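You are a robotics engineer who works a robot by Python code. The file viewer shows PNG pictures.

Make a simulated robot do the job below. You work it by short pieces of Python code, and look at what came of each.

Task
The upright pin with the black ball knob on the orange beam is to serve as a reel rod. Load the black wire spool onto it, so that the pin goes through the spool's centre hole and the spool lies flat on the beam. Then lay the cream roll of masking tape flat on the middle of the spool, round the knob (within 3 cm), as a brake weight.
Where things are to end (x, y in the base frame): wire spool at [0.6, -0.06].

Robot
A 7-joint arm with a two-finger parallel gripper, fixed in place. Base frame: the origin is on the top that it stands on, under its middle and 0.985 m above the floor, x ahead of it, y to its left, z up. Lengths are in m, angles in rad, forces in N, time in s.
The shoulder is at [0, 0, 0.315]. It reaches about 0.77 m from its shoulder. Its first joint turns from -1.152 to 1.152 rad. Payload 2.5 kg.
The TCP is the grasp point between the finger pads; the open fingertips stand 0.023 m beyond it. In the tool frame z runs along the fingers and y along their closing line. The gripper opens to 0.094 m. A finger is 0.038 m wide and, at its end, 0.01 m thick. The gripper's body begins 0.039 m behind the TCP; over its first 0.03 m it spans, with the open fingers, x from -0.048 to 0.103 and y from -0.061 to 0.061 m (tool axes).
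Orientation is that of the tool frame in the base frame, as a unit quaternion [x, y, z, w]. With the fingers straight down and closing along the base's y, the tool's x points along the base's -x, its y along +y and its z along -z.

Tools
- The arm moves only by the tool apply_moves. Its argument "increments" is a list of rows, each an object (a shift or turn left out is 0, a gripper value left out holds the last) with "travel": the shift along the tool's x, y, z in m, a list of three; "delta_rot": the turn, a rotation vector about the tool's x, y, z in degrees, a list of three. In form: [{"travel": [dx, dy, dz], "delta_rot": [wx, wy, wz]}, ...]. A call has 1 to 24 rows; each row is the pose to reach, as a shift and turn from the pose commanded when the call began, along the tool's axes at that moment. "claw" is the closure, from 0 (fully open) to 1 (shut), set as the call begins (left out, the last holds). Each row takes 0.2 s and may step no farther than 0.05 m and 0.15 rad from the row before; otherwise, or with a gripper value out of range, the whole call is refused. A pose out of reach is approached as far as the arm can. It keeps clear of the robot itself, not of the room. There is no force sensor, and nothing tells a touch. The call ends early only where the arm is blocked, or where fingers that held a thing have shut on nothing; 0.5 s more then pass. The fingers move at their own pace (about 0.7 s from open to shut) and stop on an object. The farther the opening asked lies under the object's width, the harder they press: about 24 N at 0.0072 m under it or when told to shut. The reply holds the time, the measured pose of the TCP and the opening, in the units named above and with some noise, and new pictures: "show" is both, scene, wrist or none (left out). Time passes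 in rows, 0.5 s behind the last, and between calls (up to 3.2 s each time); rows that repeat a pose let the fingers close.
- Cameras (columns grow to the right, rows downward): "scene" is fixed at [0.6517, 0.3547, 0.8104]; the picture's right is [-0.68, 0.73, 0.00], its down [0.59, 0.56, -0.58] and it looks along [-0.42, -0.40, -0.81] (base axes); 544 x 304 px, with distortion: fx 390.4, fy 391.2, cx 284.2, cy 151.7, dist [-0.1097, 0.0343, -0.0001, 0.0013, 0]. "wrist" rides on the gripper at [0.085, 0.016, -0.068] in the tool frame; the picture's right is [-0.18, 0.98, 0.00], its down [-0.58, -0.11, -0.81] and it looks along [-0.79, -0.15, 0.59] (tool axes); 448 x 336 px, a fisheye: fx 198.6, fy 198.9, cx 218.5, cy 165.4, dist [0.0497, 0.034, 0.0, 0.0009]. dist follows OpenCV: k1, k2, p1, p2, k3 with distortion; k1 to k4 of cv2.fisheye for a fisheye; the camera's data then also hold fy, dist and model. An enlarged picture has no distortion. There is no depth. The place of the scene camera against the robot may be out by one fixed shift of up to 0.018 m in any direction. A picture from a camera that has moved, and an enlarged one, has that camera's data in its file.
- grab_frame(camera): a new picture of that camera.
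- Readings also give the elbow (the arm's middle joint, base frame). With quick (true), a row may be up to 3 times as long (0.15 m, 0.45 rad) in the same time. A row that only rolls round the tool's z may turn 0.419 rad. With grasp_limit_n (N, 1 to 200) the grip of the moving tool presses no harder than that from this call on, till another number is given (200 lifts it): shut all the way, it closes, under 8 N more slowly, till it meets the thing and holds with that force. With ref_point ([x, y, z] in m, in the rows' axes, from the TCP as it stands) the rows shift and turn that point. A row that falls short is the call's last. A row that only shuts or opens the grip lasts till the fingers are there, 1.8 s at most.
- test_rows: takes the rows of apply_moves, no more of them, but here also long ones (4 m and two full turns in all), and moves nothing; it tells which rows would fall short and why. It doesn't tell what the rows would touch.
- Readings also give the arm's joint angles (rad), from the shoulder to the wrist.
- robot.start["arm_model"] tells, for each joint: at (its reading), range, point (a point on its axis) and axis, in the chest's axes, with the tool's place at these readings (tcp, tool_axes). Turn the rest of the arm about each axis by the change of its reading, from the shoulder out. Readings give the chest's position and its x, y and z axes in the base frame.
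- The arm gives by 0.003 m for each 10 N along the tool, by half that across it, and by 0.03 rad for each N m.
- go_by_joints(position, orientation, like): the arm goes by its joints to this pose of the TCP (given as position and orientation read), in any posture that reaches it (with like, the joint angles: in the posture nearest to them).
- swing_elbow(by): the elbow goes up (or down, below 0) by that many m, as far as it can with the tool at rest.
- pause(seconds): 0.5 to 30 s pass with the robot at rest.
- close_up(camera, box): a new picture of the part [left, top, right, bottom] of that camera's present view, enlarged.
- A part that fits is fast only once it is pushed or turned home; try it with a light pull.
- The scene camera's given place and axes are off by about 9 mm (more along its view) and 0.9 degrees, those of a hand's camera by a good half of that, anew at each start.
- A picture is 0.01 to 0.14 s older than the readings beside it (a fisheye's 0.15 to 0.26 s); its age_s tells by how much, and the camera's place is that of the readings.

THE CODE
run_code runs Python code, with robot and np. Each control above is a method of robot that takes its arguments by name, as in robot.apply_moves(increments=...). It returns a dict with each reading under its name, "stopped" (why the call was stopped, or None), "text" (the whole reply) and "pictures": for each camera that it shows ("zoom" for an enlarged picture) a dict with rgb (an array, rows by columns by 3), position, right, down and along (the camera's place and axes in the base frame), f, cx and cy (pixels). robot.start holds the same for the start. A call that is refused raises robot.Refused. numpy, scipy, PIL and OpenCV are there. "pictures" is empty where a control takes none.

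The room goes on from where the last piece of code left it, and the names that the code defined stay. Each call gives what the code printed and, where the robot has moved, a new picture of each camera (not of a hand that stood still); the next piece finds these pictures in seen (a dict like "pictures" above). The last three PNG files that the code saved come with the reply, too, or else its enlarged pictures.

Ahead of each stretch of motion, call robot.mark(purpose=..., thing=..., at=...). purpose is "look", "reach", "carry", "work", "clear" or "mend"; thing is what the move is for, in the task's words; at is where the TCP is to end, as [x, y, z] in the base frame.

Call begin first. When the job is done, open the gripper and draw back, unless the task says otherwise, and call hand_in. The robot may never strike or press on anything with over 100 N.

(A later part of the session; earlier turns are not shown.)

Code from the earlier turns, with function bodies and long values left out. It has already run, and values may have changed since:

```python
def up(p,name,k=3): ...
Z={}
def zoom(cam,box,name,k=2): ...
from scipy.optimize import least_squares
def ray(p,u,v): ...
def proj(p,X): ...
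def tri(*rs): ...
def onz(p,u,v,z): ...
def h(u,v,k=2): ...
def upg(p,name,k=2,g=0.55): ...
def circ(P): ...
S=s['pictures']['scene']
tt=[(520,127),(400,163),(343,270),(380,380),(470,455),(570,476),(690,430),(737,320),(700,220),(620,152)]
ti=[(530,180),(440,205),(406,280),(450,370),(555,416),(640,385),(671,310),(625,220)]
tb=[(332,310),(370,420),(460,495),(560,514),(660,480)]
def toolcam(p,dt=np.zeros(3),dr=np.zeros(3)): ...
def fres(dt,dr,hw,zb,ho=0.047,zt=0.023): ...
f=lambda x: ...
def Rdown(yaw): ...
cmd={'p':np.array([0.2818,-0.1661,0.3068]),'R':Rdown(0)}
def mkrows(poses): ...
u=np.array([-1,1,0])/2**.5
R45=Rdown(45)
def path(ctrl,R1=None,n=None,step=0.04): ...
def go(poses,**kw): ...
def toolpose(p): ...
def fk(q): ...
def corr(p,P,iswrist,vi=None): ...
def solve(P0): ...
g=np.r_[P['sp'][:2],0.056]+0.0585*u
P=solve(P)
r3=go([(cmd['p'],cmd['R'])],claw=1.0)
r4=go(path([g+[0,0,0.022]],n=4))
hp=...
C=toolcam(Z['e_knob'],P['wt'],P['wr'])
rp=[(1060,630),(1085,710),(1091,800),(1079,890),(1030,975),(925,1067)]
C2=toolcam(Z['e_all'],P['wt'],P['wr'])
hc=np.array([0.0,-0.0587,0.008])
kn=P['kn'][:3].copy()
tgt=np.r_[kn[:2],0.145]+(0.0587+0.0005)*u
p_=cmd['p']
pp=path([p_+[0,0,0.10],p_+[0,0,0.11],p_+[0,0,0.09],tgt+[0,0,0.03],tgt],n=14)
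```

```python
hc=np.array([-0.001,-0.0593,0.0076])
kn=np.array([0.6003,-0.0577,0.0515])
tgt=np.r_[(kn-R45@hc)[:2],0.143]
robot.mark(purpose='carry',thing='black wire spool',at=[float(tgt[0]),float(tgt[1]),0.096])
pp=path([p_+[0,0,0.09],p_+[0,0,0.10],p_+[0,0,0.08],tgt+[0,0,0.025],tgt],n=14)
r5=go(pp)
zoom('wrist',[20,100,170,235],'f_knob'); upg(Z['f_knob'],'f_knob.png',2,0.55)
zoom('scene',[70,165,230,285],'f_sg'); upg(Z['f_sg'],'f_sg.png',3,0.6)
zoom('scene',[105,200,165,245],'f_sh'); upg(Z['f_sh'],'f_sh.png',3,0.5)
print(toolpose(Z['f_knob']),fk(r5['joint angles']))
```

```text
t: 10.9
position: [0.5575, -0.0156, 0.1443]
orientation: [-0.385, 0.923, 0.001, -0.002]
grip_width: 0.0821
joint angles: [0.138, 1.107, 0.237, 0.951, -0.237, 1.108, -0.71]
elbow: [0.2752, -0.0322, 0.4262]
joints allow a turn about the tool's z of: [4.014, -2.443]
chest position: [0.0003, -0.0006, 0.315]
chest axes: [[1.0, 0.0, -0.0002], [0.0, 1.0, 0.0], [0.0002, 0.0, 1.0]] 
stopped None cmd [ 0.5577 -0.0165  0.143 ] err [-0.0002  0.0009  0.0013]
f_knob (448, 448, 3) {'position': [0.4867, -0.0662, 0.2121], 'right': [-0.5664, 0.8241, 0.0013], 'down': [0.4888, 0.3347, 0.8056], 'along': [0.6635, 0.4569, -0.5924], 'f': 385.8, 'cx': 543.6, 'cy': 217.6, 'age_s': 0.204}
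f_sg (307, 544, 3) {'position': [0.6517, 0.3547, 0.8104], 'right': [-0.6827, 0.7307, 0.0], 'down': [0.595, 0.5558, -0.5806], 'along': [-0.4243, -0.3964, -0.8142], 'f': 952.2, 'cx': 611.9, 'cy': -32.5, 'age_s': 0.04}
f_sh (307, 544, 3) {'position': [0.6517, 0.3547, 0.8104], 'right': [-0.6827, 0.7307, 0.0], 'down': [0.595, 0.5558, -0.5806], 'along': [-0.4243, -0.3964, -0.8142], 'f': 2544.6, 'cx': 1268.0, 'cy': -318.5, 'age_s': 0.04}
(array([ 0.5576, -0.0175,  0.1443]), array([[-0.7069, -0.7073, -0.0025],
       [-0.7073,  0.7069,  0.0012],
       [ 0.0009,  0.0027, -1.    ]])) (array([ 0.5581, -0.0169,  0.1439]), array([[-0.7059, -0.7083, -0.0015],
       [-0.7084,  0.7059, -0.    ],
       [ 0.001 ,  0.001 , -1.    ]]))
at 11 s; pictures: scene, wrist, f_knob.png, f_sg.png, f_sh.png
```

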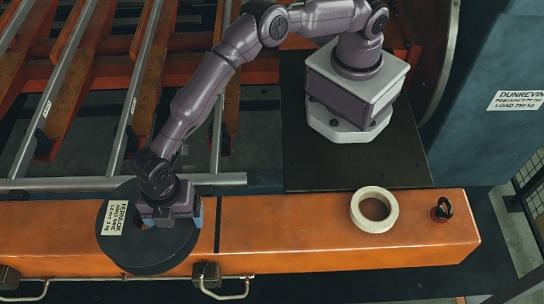

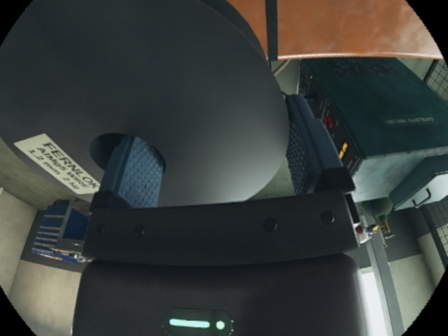

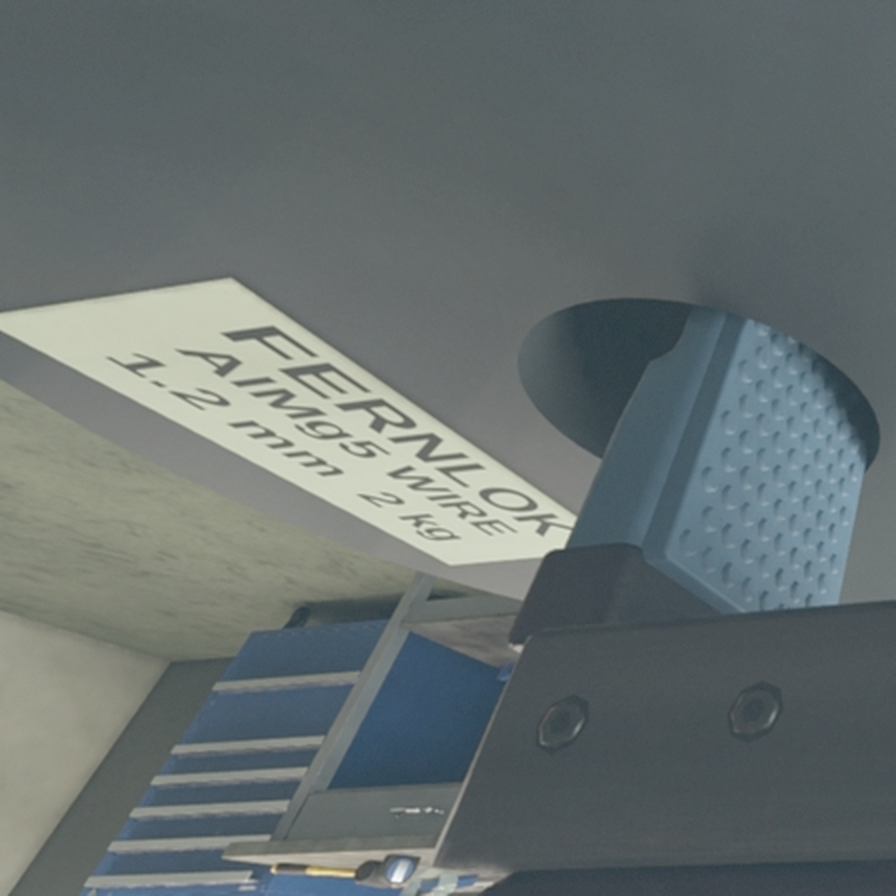

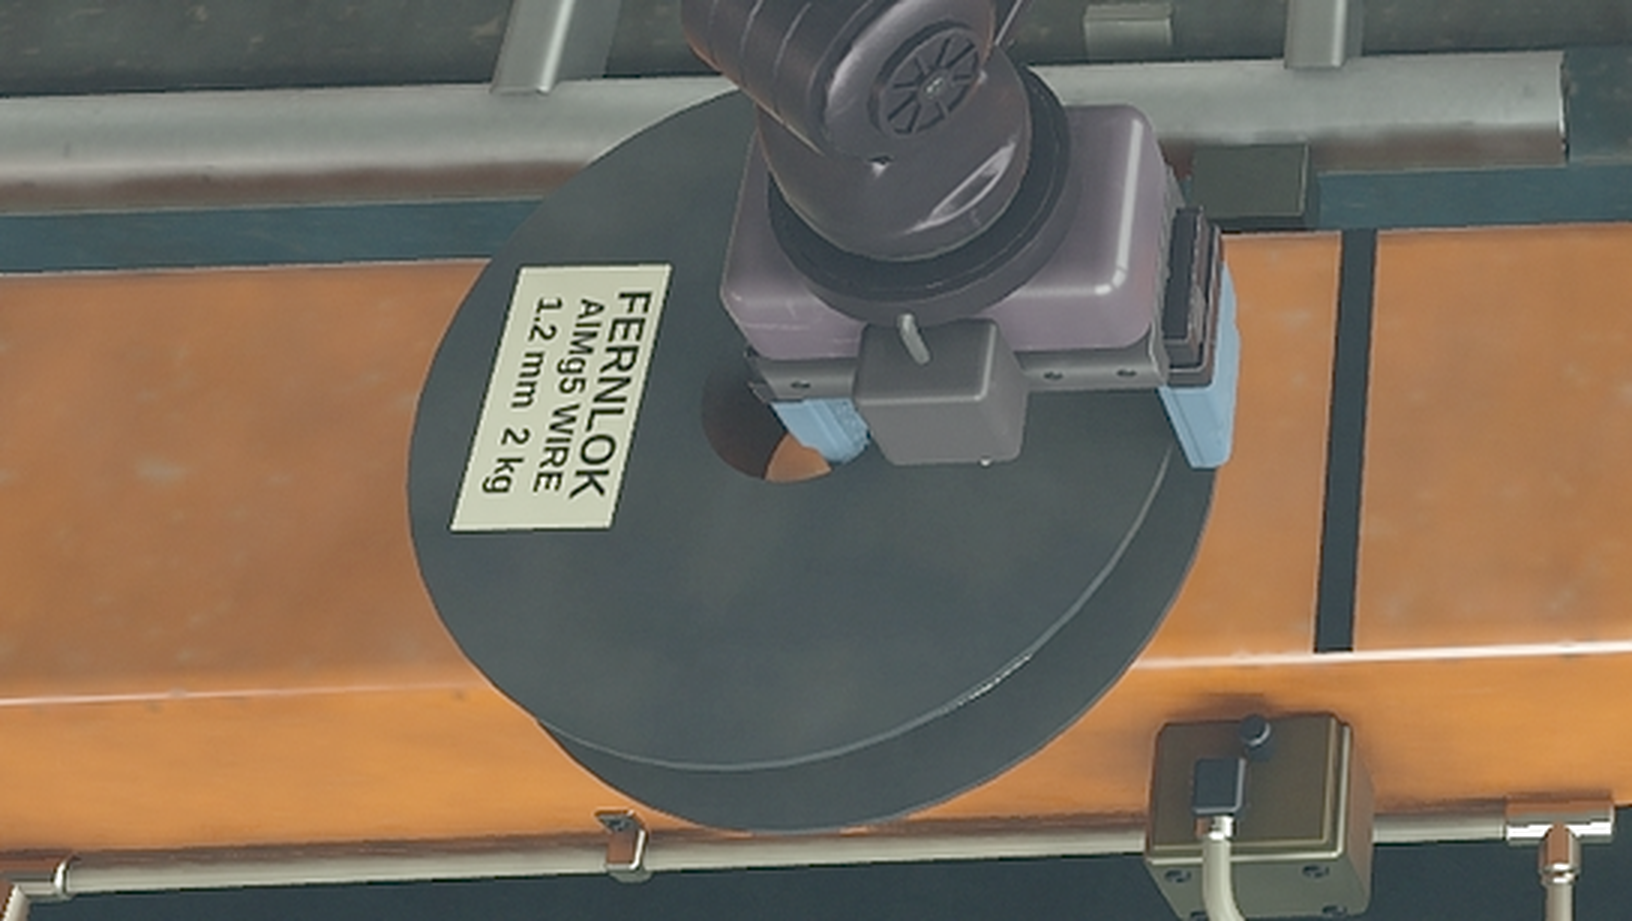

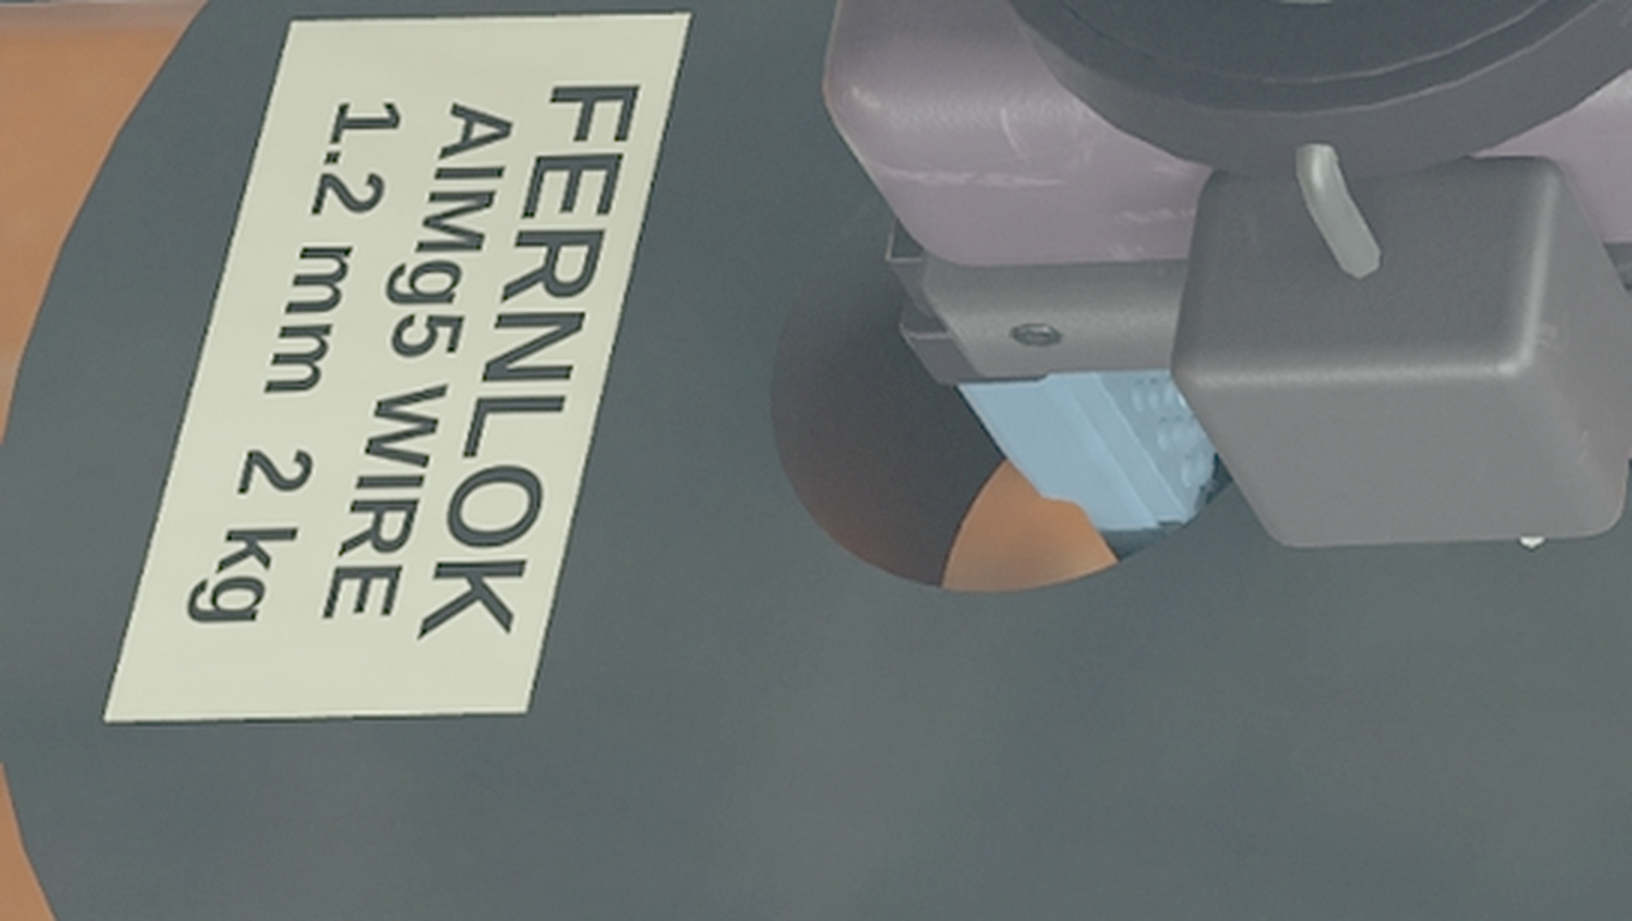

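```python
Cs=corr(Z['f_sg'],P,False);Ch=corr(Z['f_sh'],P,False)
rim=[(735,92),(590,163),(490,259),(407,480),(435,610),(497,687),(600,750),(730,767),(900,728),(1060,620),(1160,480)]
hl=[(770,400),(800,500),(870,563),(945,588),(1020,589),(1117,562),(1200,510),(800,280)]
for z in (0.134,0.136,0.138):
    print(z,circ([onz(Cs,*h(*a,3),z) for a in rim]),circ([onz(Ch,*h(*a,3),z) for a in hl]))
print(P['kn'])
```

```text
0.134 (array([ 0.5988, -0.0598]), 0.1002, 0.00039) (array([ 0.5987, -0.0602]), 0.0262, 6e-05)
0.136 (array([ 0.599 , -0.0586]), 0.0999, 0.00039) (array([ 0.5989, -0.059 ]), 0.0261, 6e-05)
0.138 (array([ 0.5991, -0.0574]), 0.0996, 0.00039) (array([ 0.5991, -0.0577]), 0.026, 6e-05)
[ 0.6008 -0.0575  0.0504  0.0206]
at 11 s; pictures: none, as the robot has not moved
```

```python
t2=np.array([tgt[0]+0.0005,tgt[1]+0.0022,0.0955])
robot.mark(purpose='carry',thing='black wire spool',at=t2.tolist())
r6=go(path([t2+[0,0,0.043],t2+[0,0,0.035],t2],n=8))
zoom('wrist',[20,100,170,235],'g_knob'); upg(Z['g_knob'],'g_knob.png',2,0.55)
zoom('scene',[70,165,230,285],'g_sg'); upg(Z['g_sg'],'g_sg.png',3,0.6)
zoom('scene',[115,205,175,250],'g_sh'); upg(Z['g_sh'],'g_sh.png',3,0.5)
print(toolpose(Z['g_knob']),fk(r6['joint angles']))
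```

```text
t: 12.7
position: [0.5574, -0.0144, 0.0954]
orientation: [-0.385, 0.923, 0.002, -0.002]
grip_width: 0.0821
joint angles: [0.126, 1.201, 0.227, 0.935, -0.246, 1.031, -0.703]
elbow: [0.289, -0.0306, 0.4005]
joints allow a turn about the tool's z of: [4.014, -2.443]
chest position: [0.0003, -0.0006, 0.315]
chest axes: [[1.0, 0.0, -0.0002], [0.0, 1.0, 0.0], [0.0002, 0.0, 1.0]] 
stopped None cmd [ 0.5582 -0.0143  0.0955] err [-0.0008 -0.0001 -0.0001]
g_knob (448, 448, 3) {'position': [0.4872, -0.0627, 0.1635], 'right': [-0.5684, 0.8227, 0.002], 'down': [0.4899, 0.3365, 0.8042], 'along': [0.661, 0.4582, -0.5943], 'f': 385.8, 'cx': 543.6, 'cy': 217.6, 'age_s': 0.228}
g_sg (307, 544, 3) {'position': [0.6517, 0.3547, 0.8104], 'right': [-0.6827, 0.7307, 0.0], 'down': [0.595, 0.5558, -0.5806], 'along': [-0.4243, -0.3964, -0.8142], 'f': 952.2, 'cx': 611.9, 'cy': -32.5, 'age_s': 0.031}
g_sh (307, 544, 3) {'position': [0.6517, 0.3547, 0.8104], 'right': [-0.6827, 0.7307, 0.0], 'down': [0.595, 0.5558, -0.5806], 'along': [-0.4243, -0.3964, -0.8142], 'f': 2544.6, 'cx': 1199.7, 'cy': -350.8, 'age_s': 0.031}
(array([ 0.5578, -0.0139,  0.0955]), array([[-0.7051, -0.7091, -0.0049],
       [-0.7091,  0.7051,  0.0005],
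       [ 0.0031,  0.0038, -1.    ]])) (array([ 0.5576, -0.0132,  0.0954]), array([[-0.7045, -0.7097, -0.0028],
       [-0.7097,  0.7045,  0.0011],
       [ 0.0012,  0.0028, -1.    ]]))
at 13 s; pictures: scene, wrist, g_knob.png, g_sg.png, g_sh.png
```

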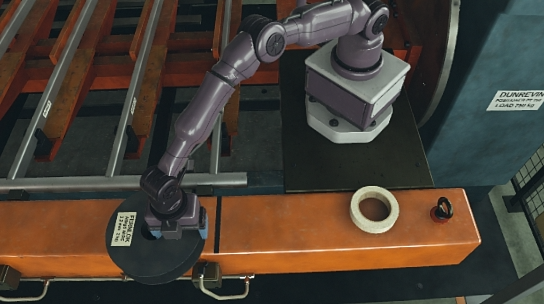

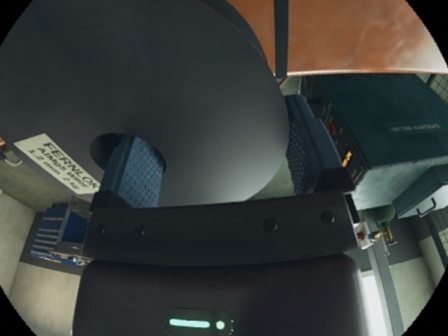

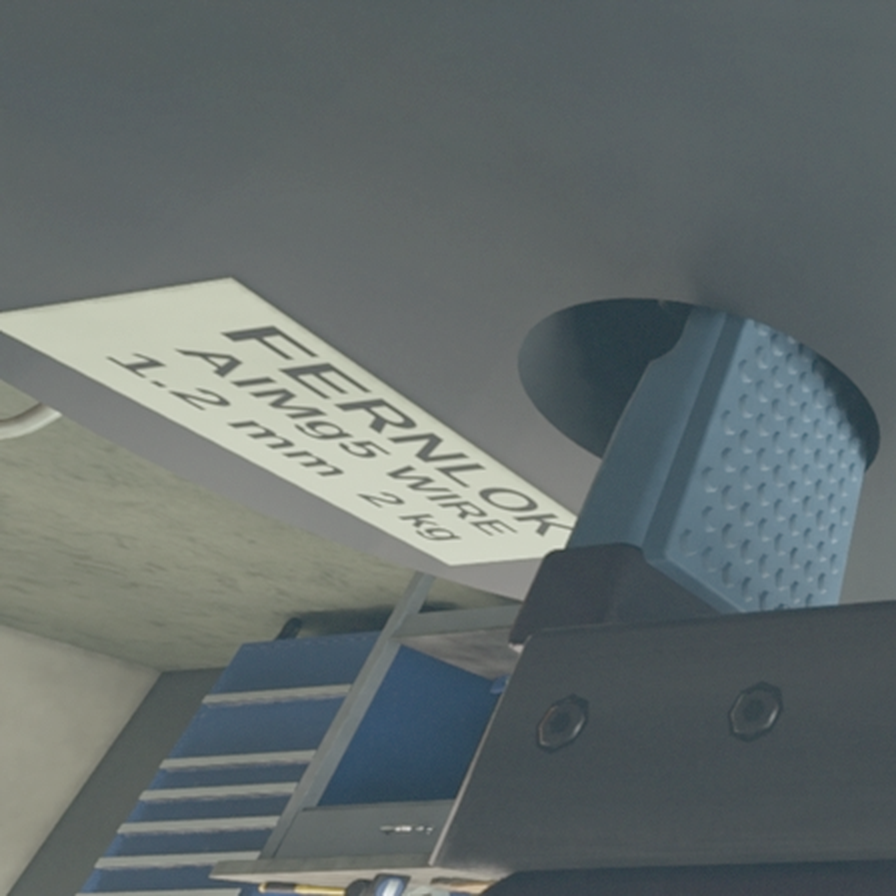

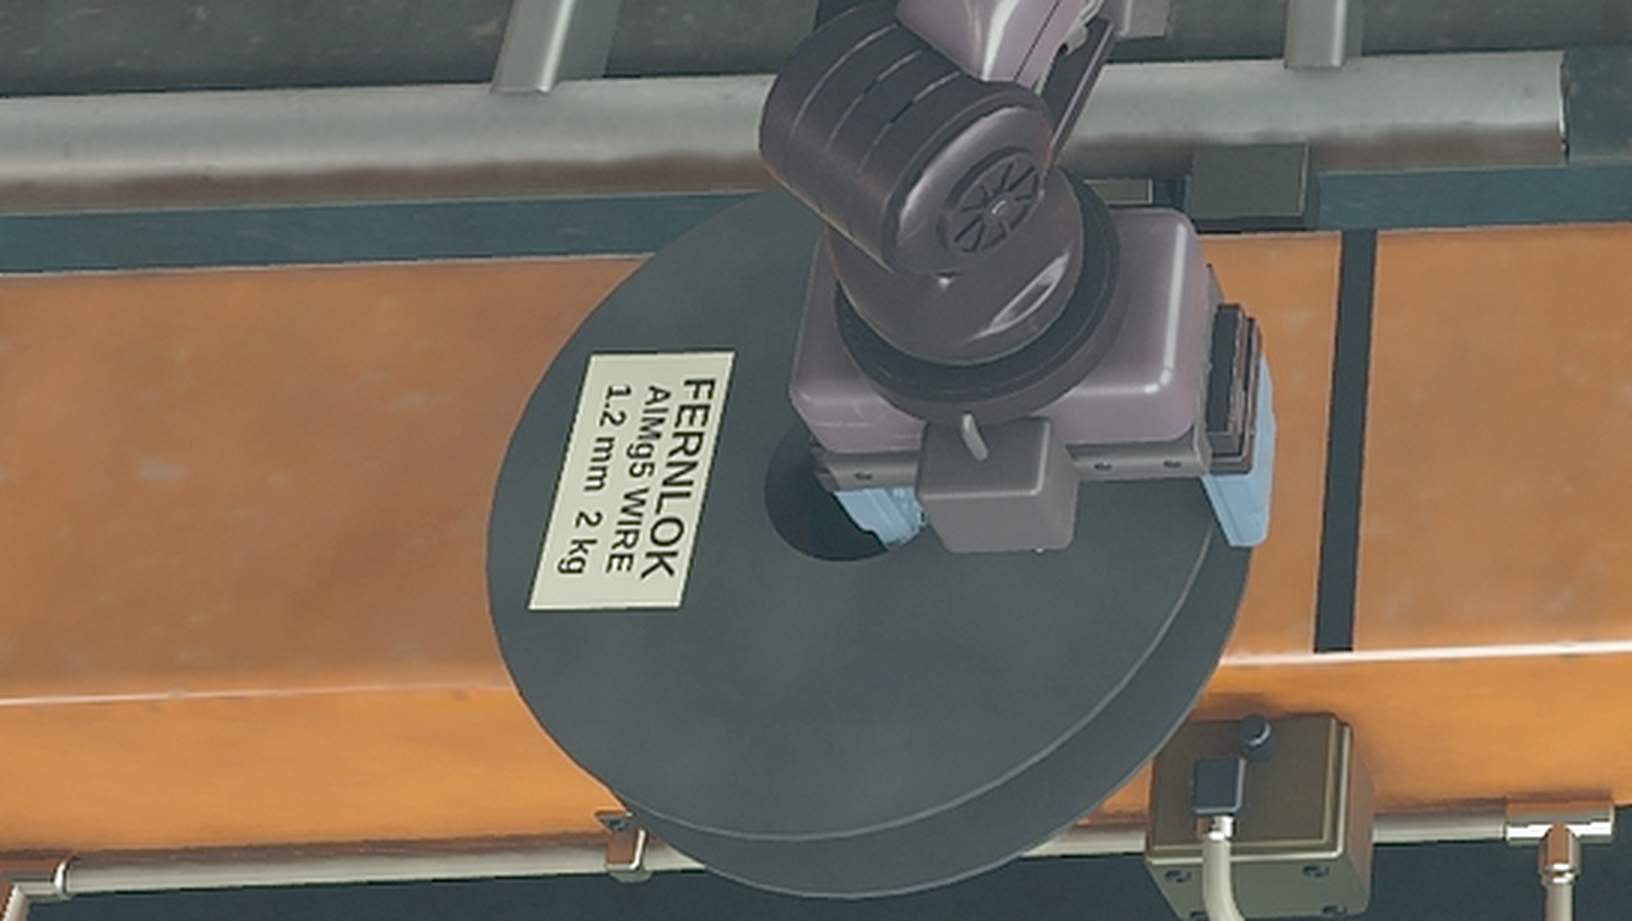

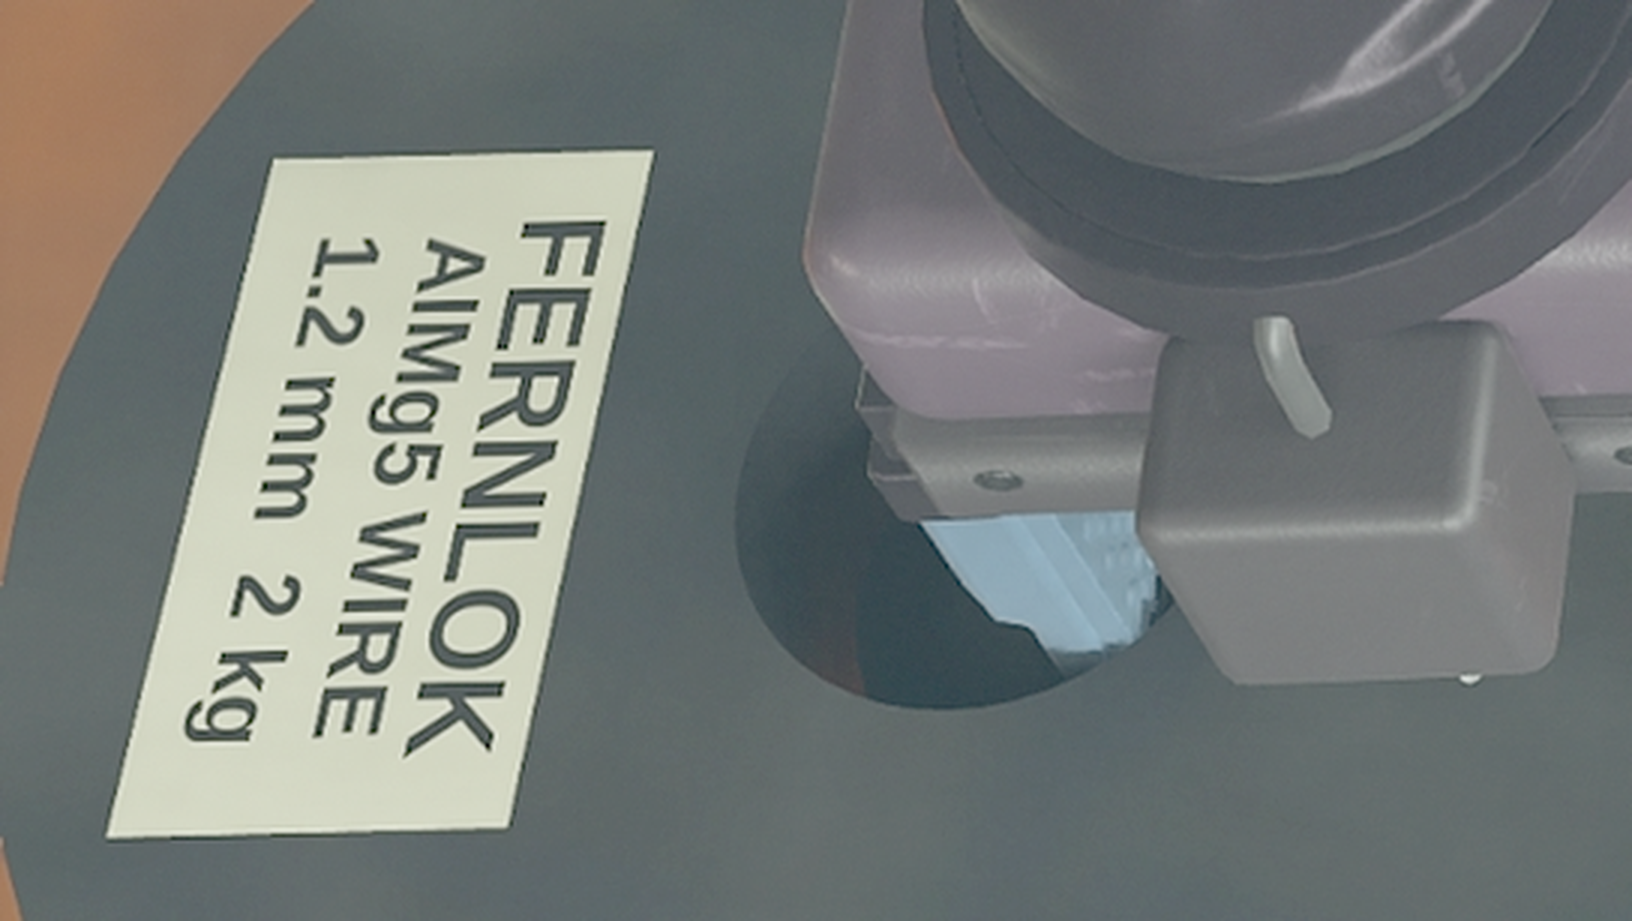

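```python
robot.mark(purpose='clear',thing='black wire spool',at=t2.tolist())
r7=go([(cmd['p'],cmd['R'])],claw=0.075)
zoom('wrist',[20,0,300,215],'h_all'); upg(Z['h_all'],'h_all.png',3,0.55)
zoom('scene',[70,175,230,295],'h_sg'); upg(Z['h_sg'],'h_sg.png',3,0.6)
print(toolpose(Z['h_all']),fk(r7['joint angles'])[0])
```

```text
t: 13.4
position: [0.559, -0.0137, 0.0962]
orientation: [-0.385, 0.923, 0.0, 0.0]
grip_width: 0.0867
joint angles: [0.127, 1.204, 0.227, 0.925, -0.246, 1.037, -0.707]
elbow: [0.2869, -0.0303, 0.3976]
joints allow a turn about the tool's z of: [4.014, -2.443]
chest position: [0.0003, -0.0006, 0.315]
chest axes: [[1.0, 0.0, 0.0], [0.0, 1.0, 0.0], [0.0, 0.0, 1.0]] 
stopped None cmd [ 0.5582 -0.0143  0.0955] err [0.0008 0.0006 0.0007]
h_all (448, 448, 3) {'position': [0.4877, -0.0646, 0.1647], 'right': [-0.5681, 0.823, 0.0017], 'down': [0.4871, 0.3344, 0.8068], 'along': [0.6634, 0.4592, -0.5908], 'f': 167.4, 'cx': 358.8, 'cy': 358.8, 'age_s': 0.215}
h_sg (307, 544, 3) {'position': [0.6517, 0.3547, 0.8104], 'right': [-0.6827, 0.7307, 0.0], 'down': [0.595, 0.5558, -0.5806], 'along': [-0.4243, -0.3964, -0.8142], 'f': 946.7, 'cx': 610.4, 'cy': -56.6, 'age_s': 0.051}
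(array([ 0.5586, -0.0157,  0.0971]), array([[-0.7054, -0.7088, -0.0012],
       [-0.7088,  0.7054,  0.0028],
       [-0.0011,  0.0028, -1.    ]])) [ 0.5589 -0.0145  0.0964]
at 13 s; pictures: scene, wrist, h_all.png, h_sg.png
```

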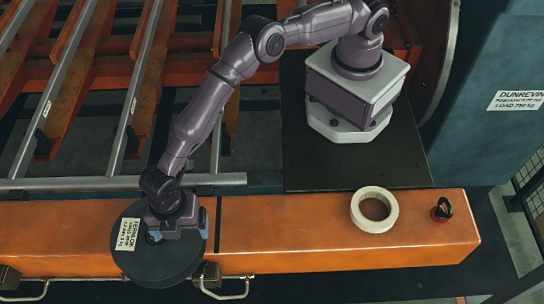

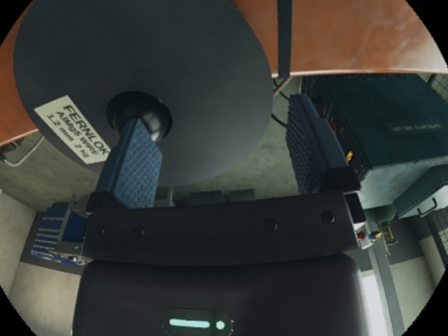

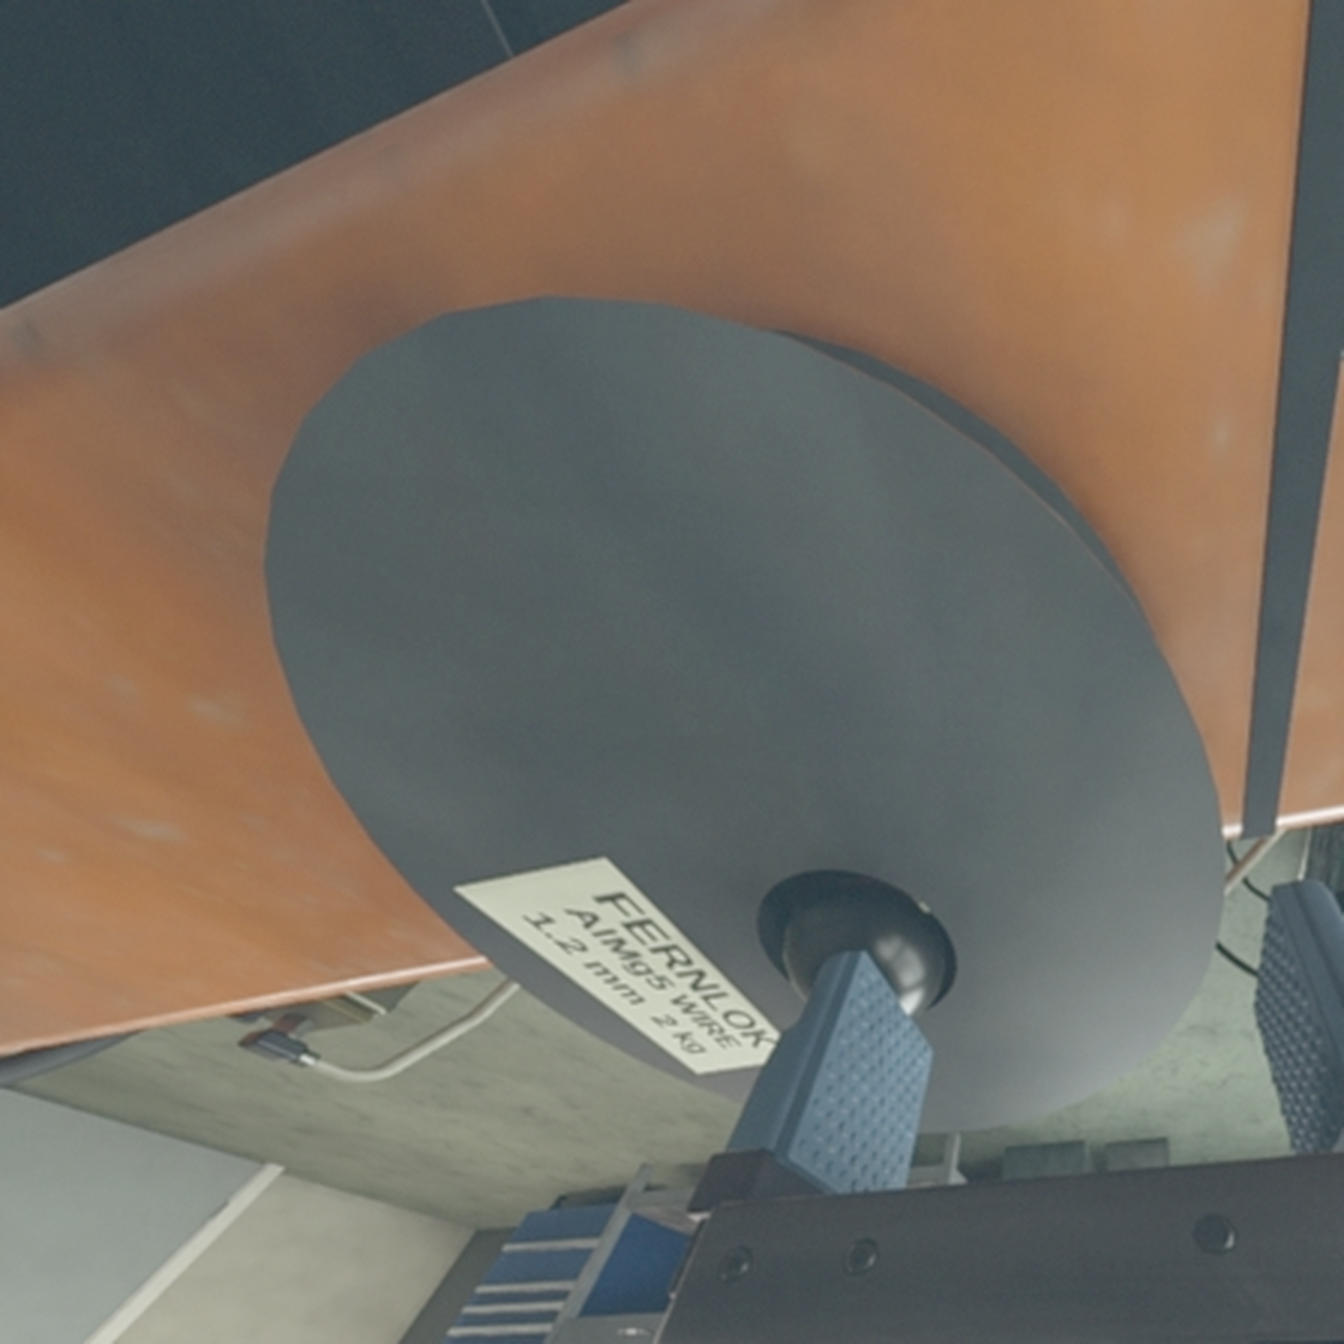

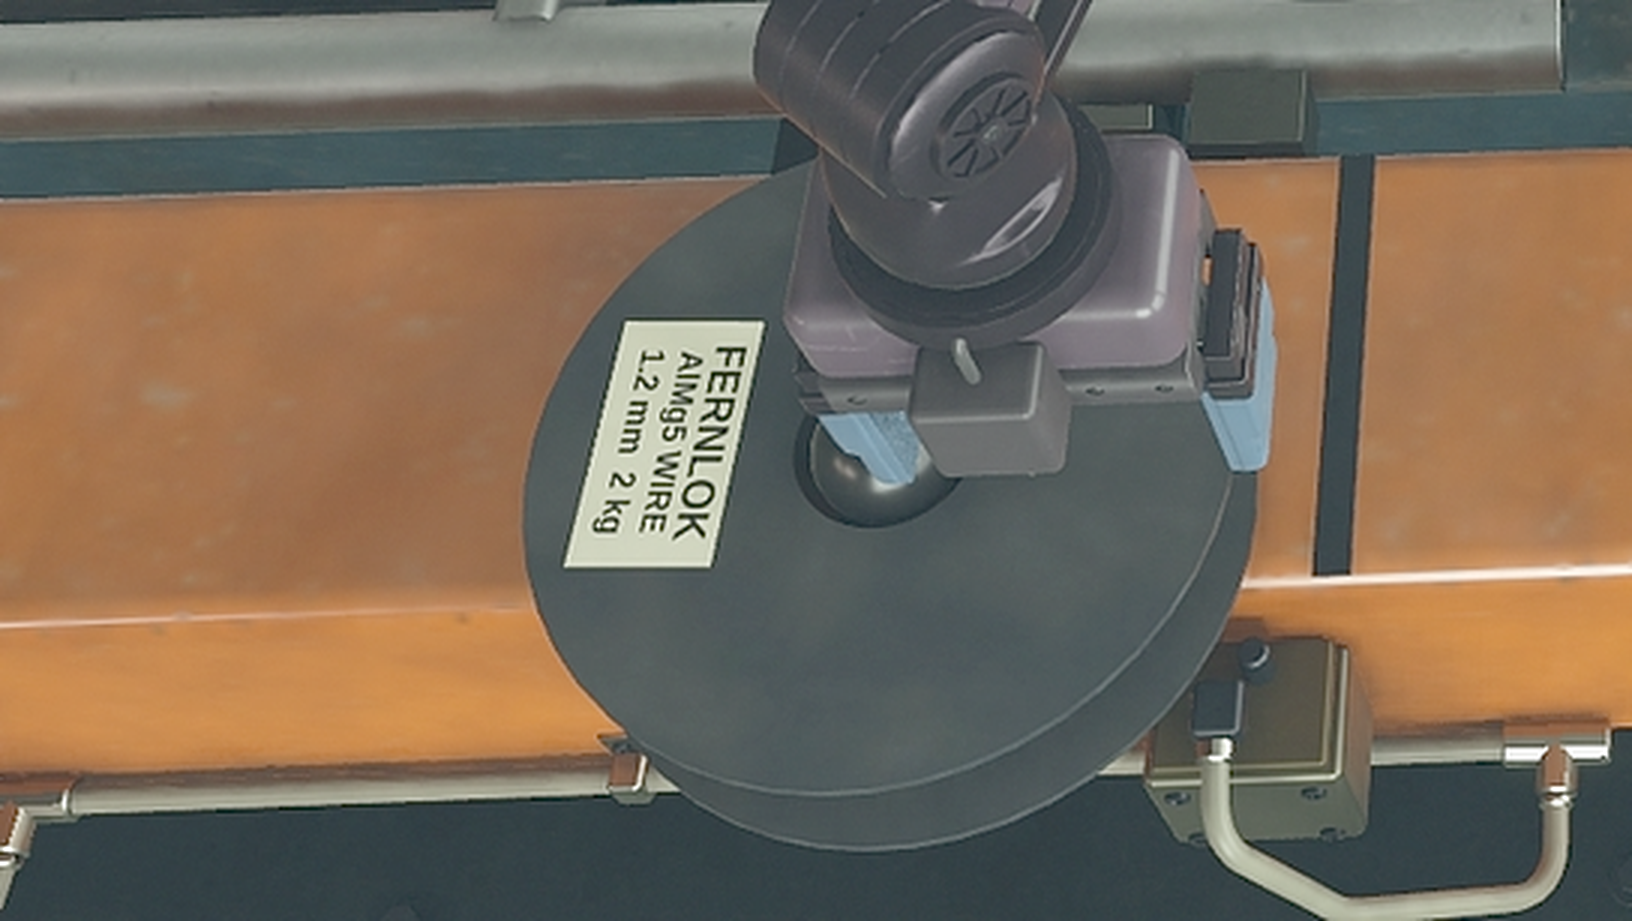

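```python
Cw=corr(Z['h_all'],P,True);Cs=corr(Z['h_sg'],P,False)
for a,b in (((454,888),(625,321)),((606,857),(765,322)),((696,1074),(564,567))):
    print(tri(ray(Cw,*h(*a,3)),ray(Cs,*h(*b,3))))
def discfit(obs,x0):
    def res(x):
        n=np.array([x[3],x[4],1]);n/=np.linalg.norm(n);out=[]
        for C,k,pts,rad,dz in obs:
            c=x[:3]+n*dz
            for a in pts:
                o,d=ray(C,*h(*a,k));X=o+d*((c-o)@n)/(d@n);out.append(np.linalg.norm(X-c)-rad)
        return np.array(out)
    o=least_squares(res,np.r_[x0,0,0],loss='soft_l1',f_scale=0.0007);print('centre',o.x[:3],'tilt deg',np.degrees(o.x[3:]),'rms',o.fun.std());return o.x
sp2=discfit([(Cw,3,[(265,570),(272,495),(303,417),(445,314),(550,296),(665,306),(1160,647),(1223,835),(1217,940),(1130,1070),(490,960),(330,780),(740,1103)],0.0997,0),
(Cw,3,[(756,920),(780,882),(835,870),(920,902),(957,965)],0.0257,0),
(Cs,3,[(775,175),(620,262),(523,510),(560,670),(660,760),(810,793),(1000,755),(1150,635),(1225,495)],0.0997,0),
(Cs,3,[(793,460),(815,508),(870,527),(925,513),(958,480)],0.0257,0)],[0.6,-0.057,0.05])
Ct=corr(Z['s_tape'],P,False)
for z in (0.016,0.018): print('tape',z,circ([onz(Ct,*h(*a),z) for a in tt]),circ([onz(Ct,*h(*a),z) for a in ti]))
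for z in (-0.008,-0.006): print('tapeb',z,circ([onz(Ct,*h(*a),z) for a in tb]))
CS=corr(S,P,False)
print('eye base',onz(CS,*h(1320,645,3),-0.007),'eye top',[onz(CS,*h(1335,600,3),z) for z in (0.03,0.045,0.06)])
```

```text
(array([ 0.6294, -0.1444,  0.056 ]), [0.0003, 0.0003])
(array([ 0.6014, -0.1151,  0.0543]), [0.0002, 0.0002])
(array([ 0.6835, -0.0925,  0.0565]), [0.0001, 0.0001])
centre [ 0.6    -0.059   0.0523] tilt deg [-1.6193  1.7405] rms 0.0010631295940790471
tape 0.016 (array([0.2071, 0.2365]), 0.0558, 0.0002) (array([0.2072, 0.2361]), 0.0376, 0.00036)
tape 0.018 (array([0.2082, 0.2368]), 0.0557, 0.0002) (array([0.2083, 0.2365]), 0.0375, 0.00036)
tapeb -0.008 (array([0.207 , 0.2371]), 0.0563, 0.00031)
tapeb -0.006 (array([0.208 , 0.2374]), 0.0562, 0.00031)
eye base [ 0.1073  0.3612 -0.007 ] eye top [array([0.0896, 0.3504, 0.03  ]), array([0.1003, 0.3506, 0.045 ]), array([0.1111, 0.3508, 0.06  ])]
at 13 s; pictures: none, as the robot has not moved
```

```python
tc=np.array([0.2078,0.2367,0.022])
gt=tc+0.0439*u
p_=cmd['p']
pp=path([p_+[0,0,0.06],p_+[-0.08,0.08,0.05],gt+[0.03,0,0.11],gt+[0,0,0.11],gt+[0,0,0.08],gt],n=20)
print(np.array([p for p,_ in pp]), max(np.linalg.norm(np.diff([p for p,_ in pp],axis=0),axis=1)))
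t=robot.test_rows(increments=mkrows(pp));print(t['text'])
if 'every row' in t['text']:
    robot.mark(purpose='reach',thing='cream roll of masking tape',at=gt.tolist())
    r8=go(pp,claw=0.42)
    zoom('wrist',[60,40,300,215],'i_all'); upg(Z['i_all'],'i_all.png',3,0.8)
    zoom('scene',[330,170,440,245],'i_sg'); upg(Z['i_sg'],'i_sg.png',2,0.8)
    zoom('scene',[90,190,220,295],'i_sp'); upg(Z['i_sp'],'i_sp.png',3,0.6)
    print(toolpose(Z['i_all']),fk(r8['joint angles'])[0])
```

```text
[[ 0.558  -0.0141  0.0996]
 [ 0.5552 -0.0114  0.1106]
 [ 0.5447 -0.002   0.1222]
 [ 0.5272  0.0132  0.13  ]
 [ 0.5049  0.0319  0.1347]
 [ 0.4788  0.0532  0.1374]
 [ 0.4497  0.0764  0.1387]
 [ 0.4183  0.1008  0.1388]
 [ 0.3854  0.1259  0.138 ]
 [ 0.3515  0.1512  0.1365]
 [ 0.3174  0.176   0.134 ]
 [ 0.2837  0.1999  0.1306]
 [ 0.2513  0.2223  0.1257]
 [ 0.2209  0.2423  0.1181]
 [ 0.1947  0.2584  0.1044]
 [ 0.1803  0.2663  0.0805]
 [ 0.1772  0.2676  0.0564]
 [ 0.1768  0.2677  0.0378]
 [ 0.1768  0.2677  0.0261]
 [ 0.1768  0.2677  0.022 ]] 0.04228352228122099
every row is in reach
t: 18.6
position: [0.1775, 0.2676, 0.0229]
orientation: [-0.385, 0.923, 0.0, -0.001]
grip_width: 0.0549
joint angles: [-0.935, 0.88, 0.056, 2.11, -0.274, 0.161, 0.454]
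elbow: [0.1434, 0.2015, 0.486]
joints allow a turn about the tool's z of: [3.316, -4.363]
chest position: [0.0003, -0.0006, 0.315]
chest axes: [[1.0, 0.0, 0.0], [0.0, 1.0, 0.0], [0.0, 0.0, 1.0]] 
stopped None cmd [0.1768 0.2677 0.022 ] err [ 0.0007 -0.0001  0.0009]
i_all (448, 448, 3) {'position': [0.1053, 0.2183, 0.0901], 'right': [-0.5676, 0.8234, -0.0002], 'down': [0.4877, 0.3365, 0.8056], 'along': [0.6634, 0.4571, -0.5925], 'f': 283.9, 'cx': 310.2, 'cy': 302.9, 'age_s': 0.221}
i_sg (307, 544, 3) {'position': [0.6517, 0.3547, 0.8104], 'right': [-0.6827, 0.7307, 0.0], 'down': [0.595, 0.5558, -0.5806], 'along': [-0.4243, -0.3964, -0.8142], 'f': 1559.0, 'cx': -137.5, 'cy': -73.3, 'age_s': 0.024}
i_sp (307, 544, 3) {'position': [0.6517, 0.3547, 0.8104], 'right': [-0.6827, 0.7307, 0.0], 'down': [0.595, 0.5558, -0.5806], 'along': [-0.4243, -0.3964, -0.8142], 'f': 1082.6, 'cx': 642.5, 'cy': -106.5, 'age_s': 0.024}
(array([0.1762, 0.267 , 0.0223]), array([[-0.7059, -0.7083, -0.0017],
       [-0.7083,  0.7059, -0.0001],
       [ 0.0013,  0.0012, -1.    ]])) [0.1767 0.2676 0.022 ]
at 19 s; pictures: scene, wrist, i_all.png, i_sg.png, i_sp.png
```

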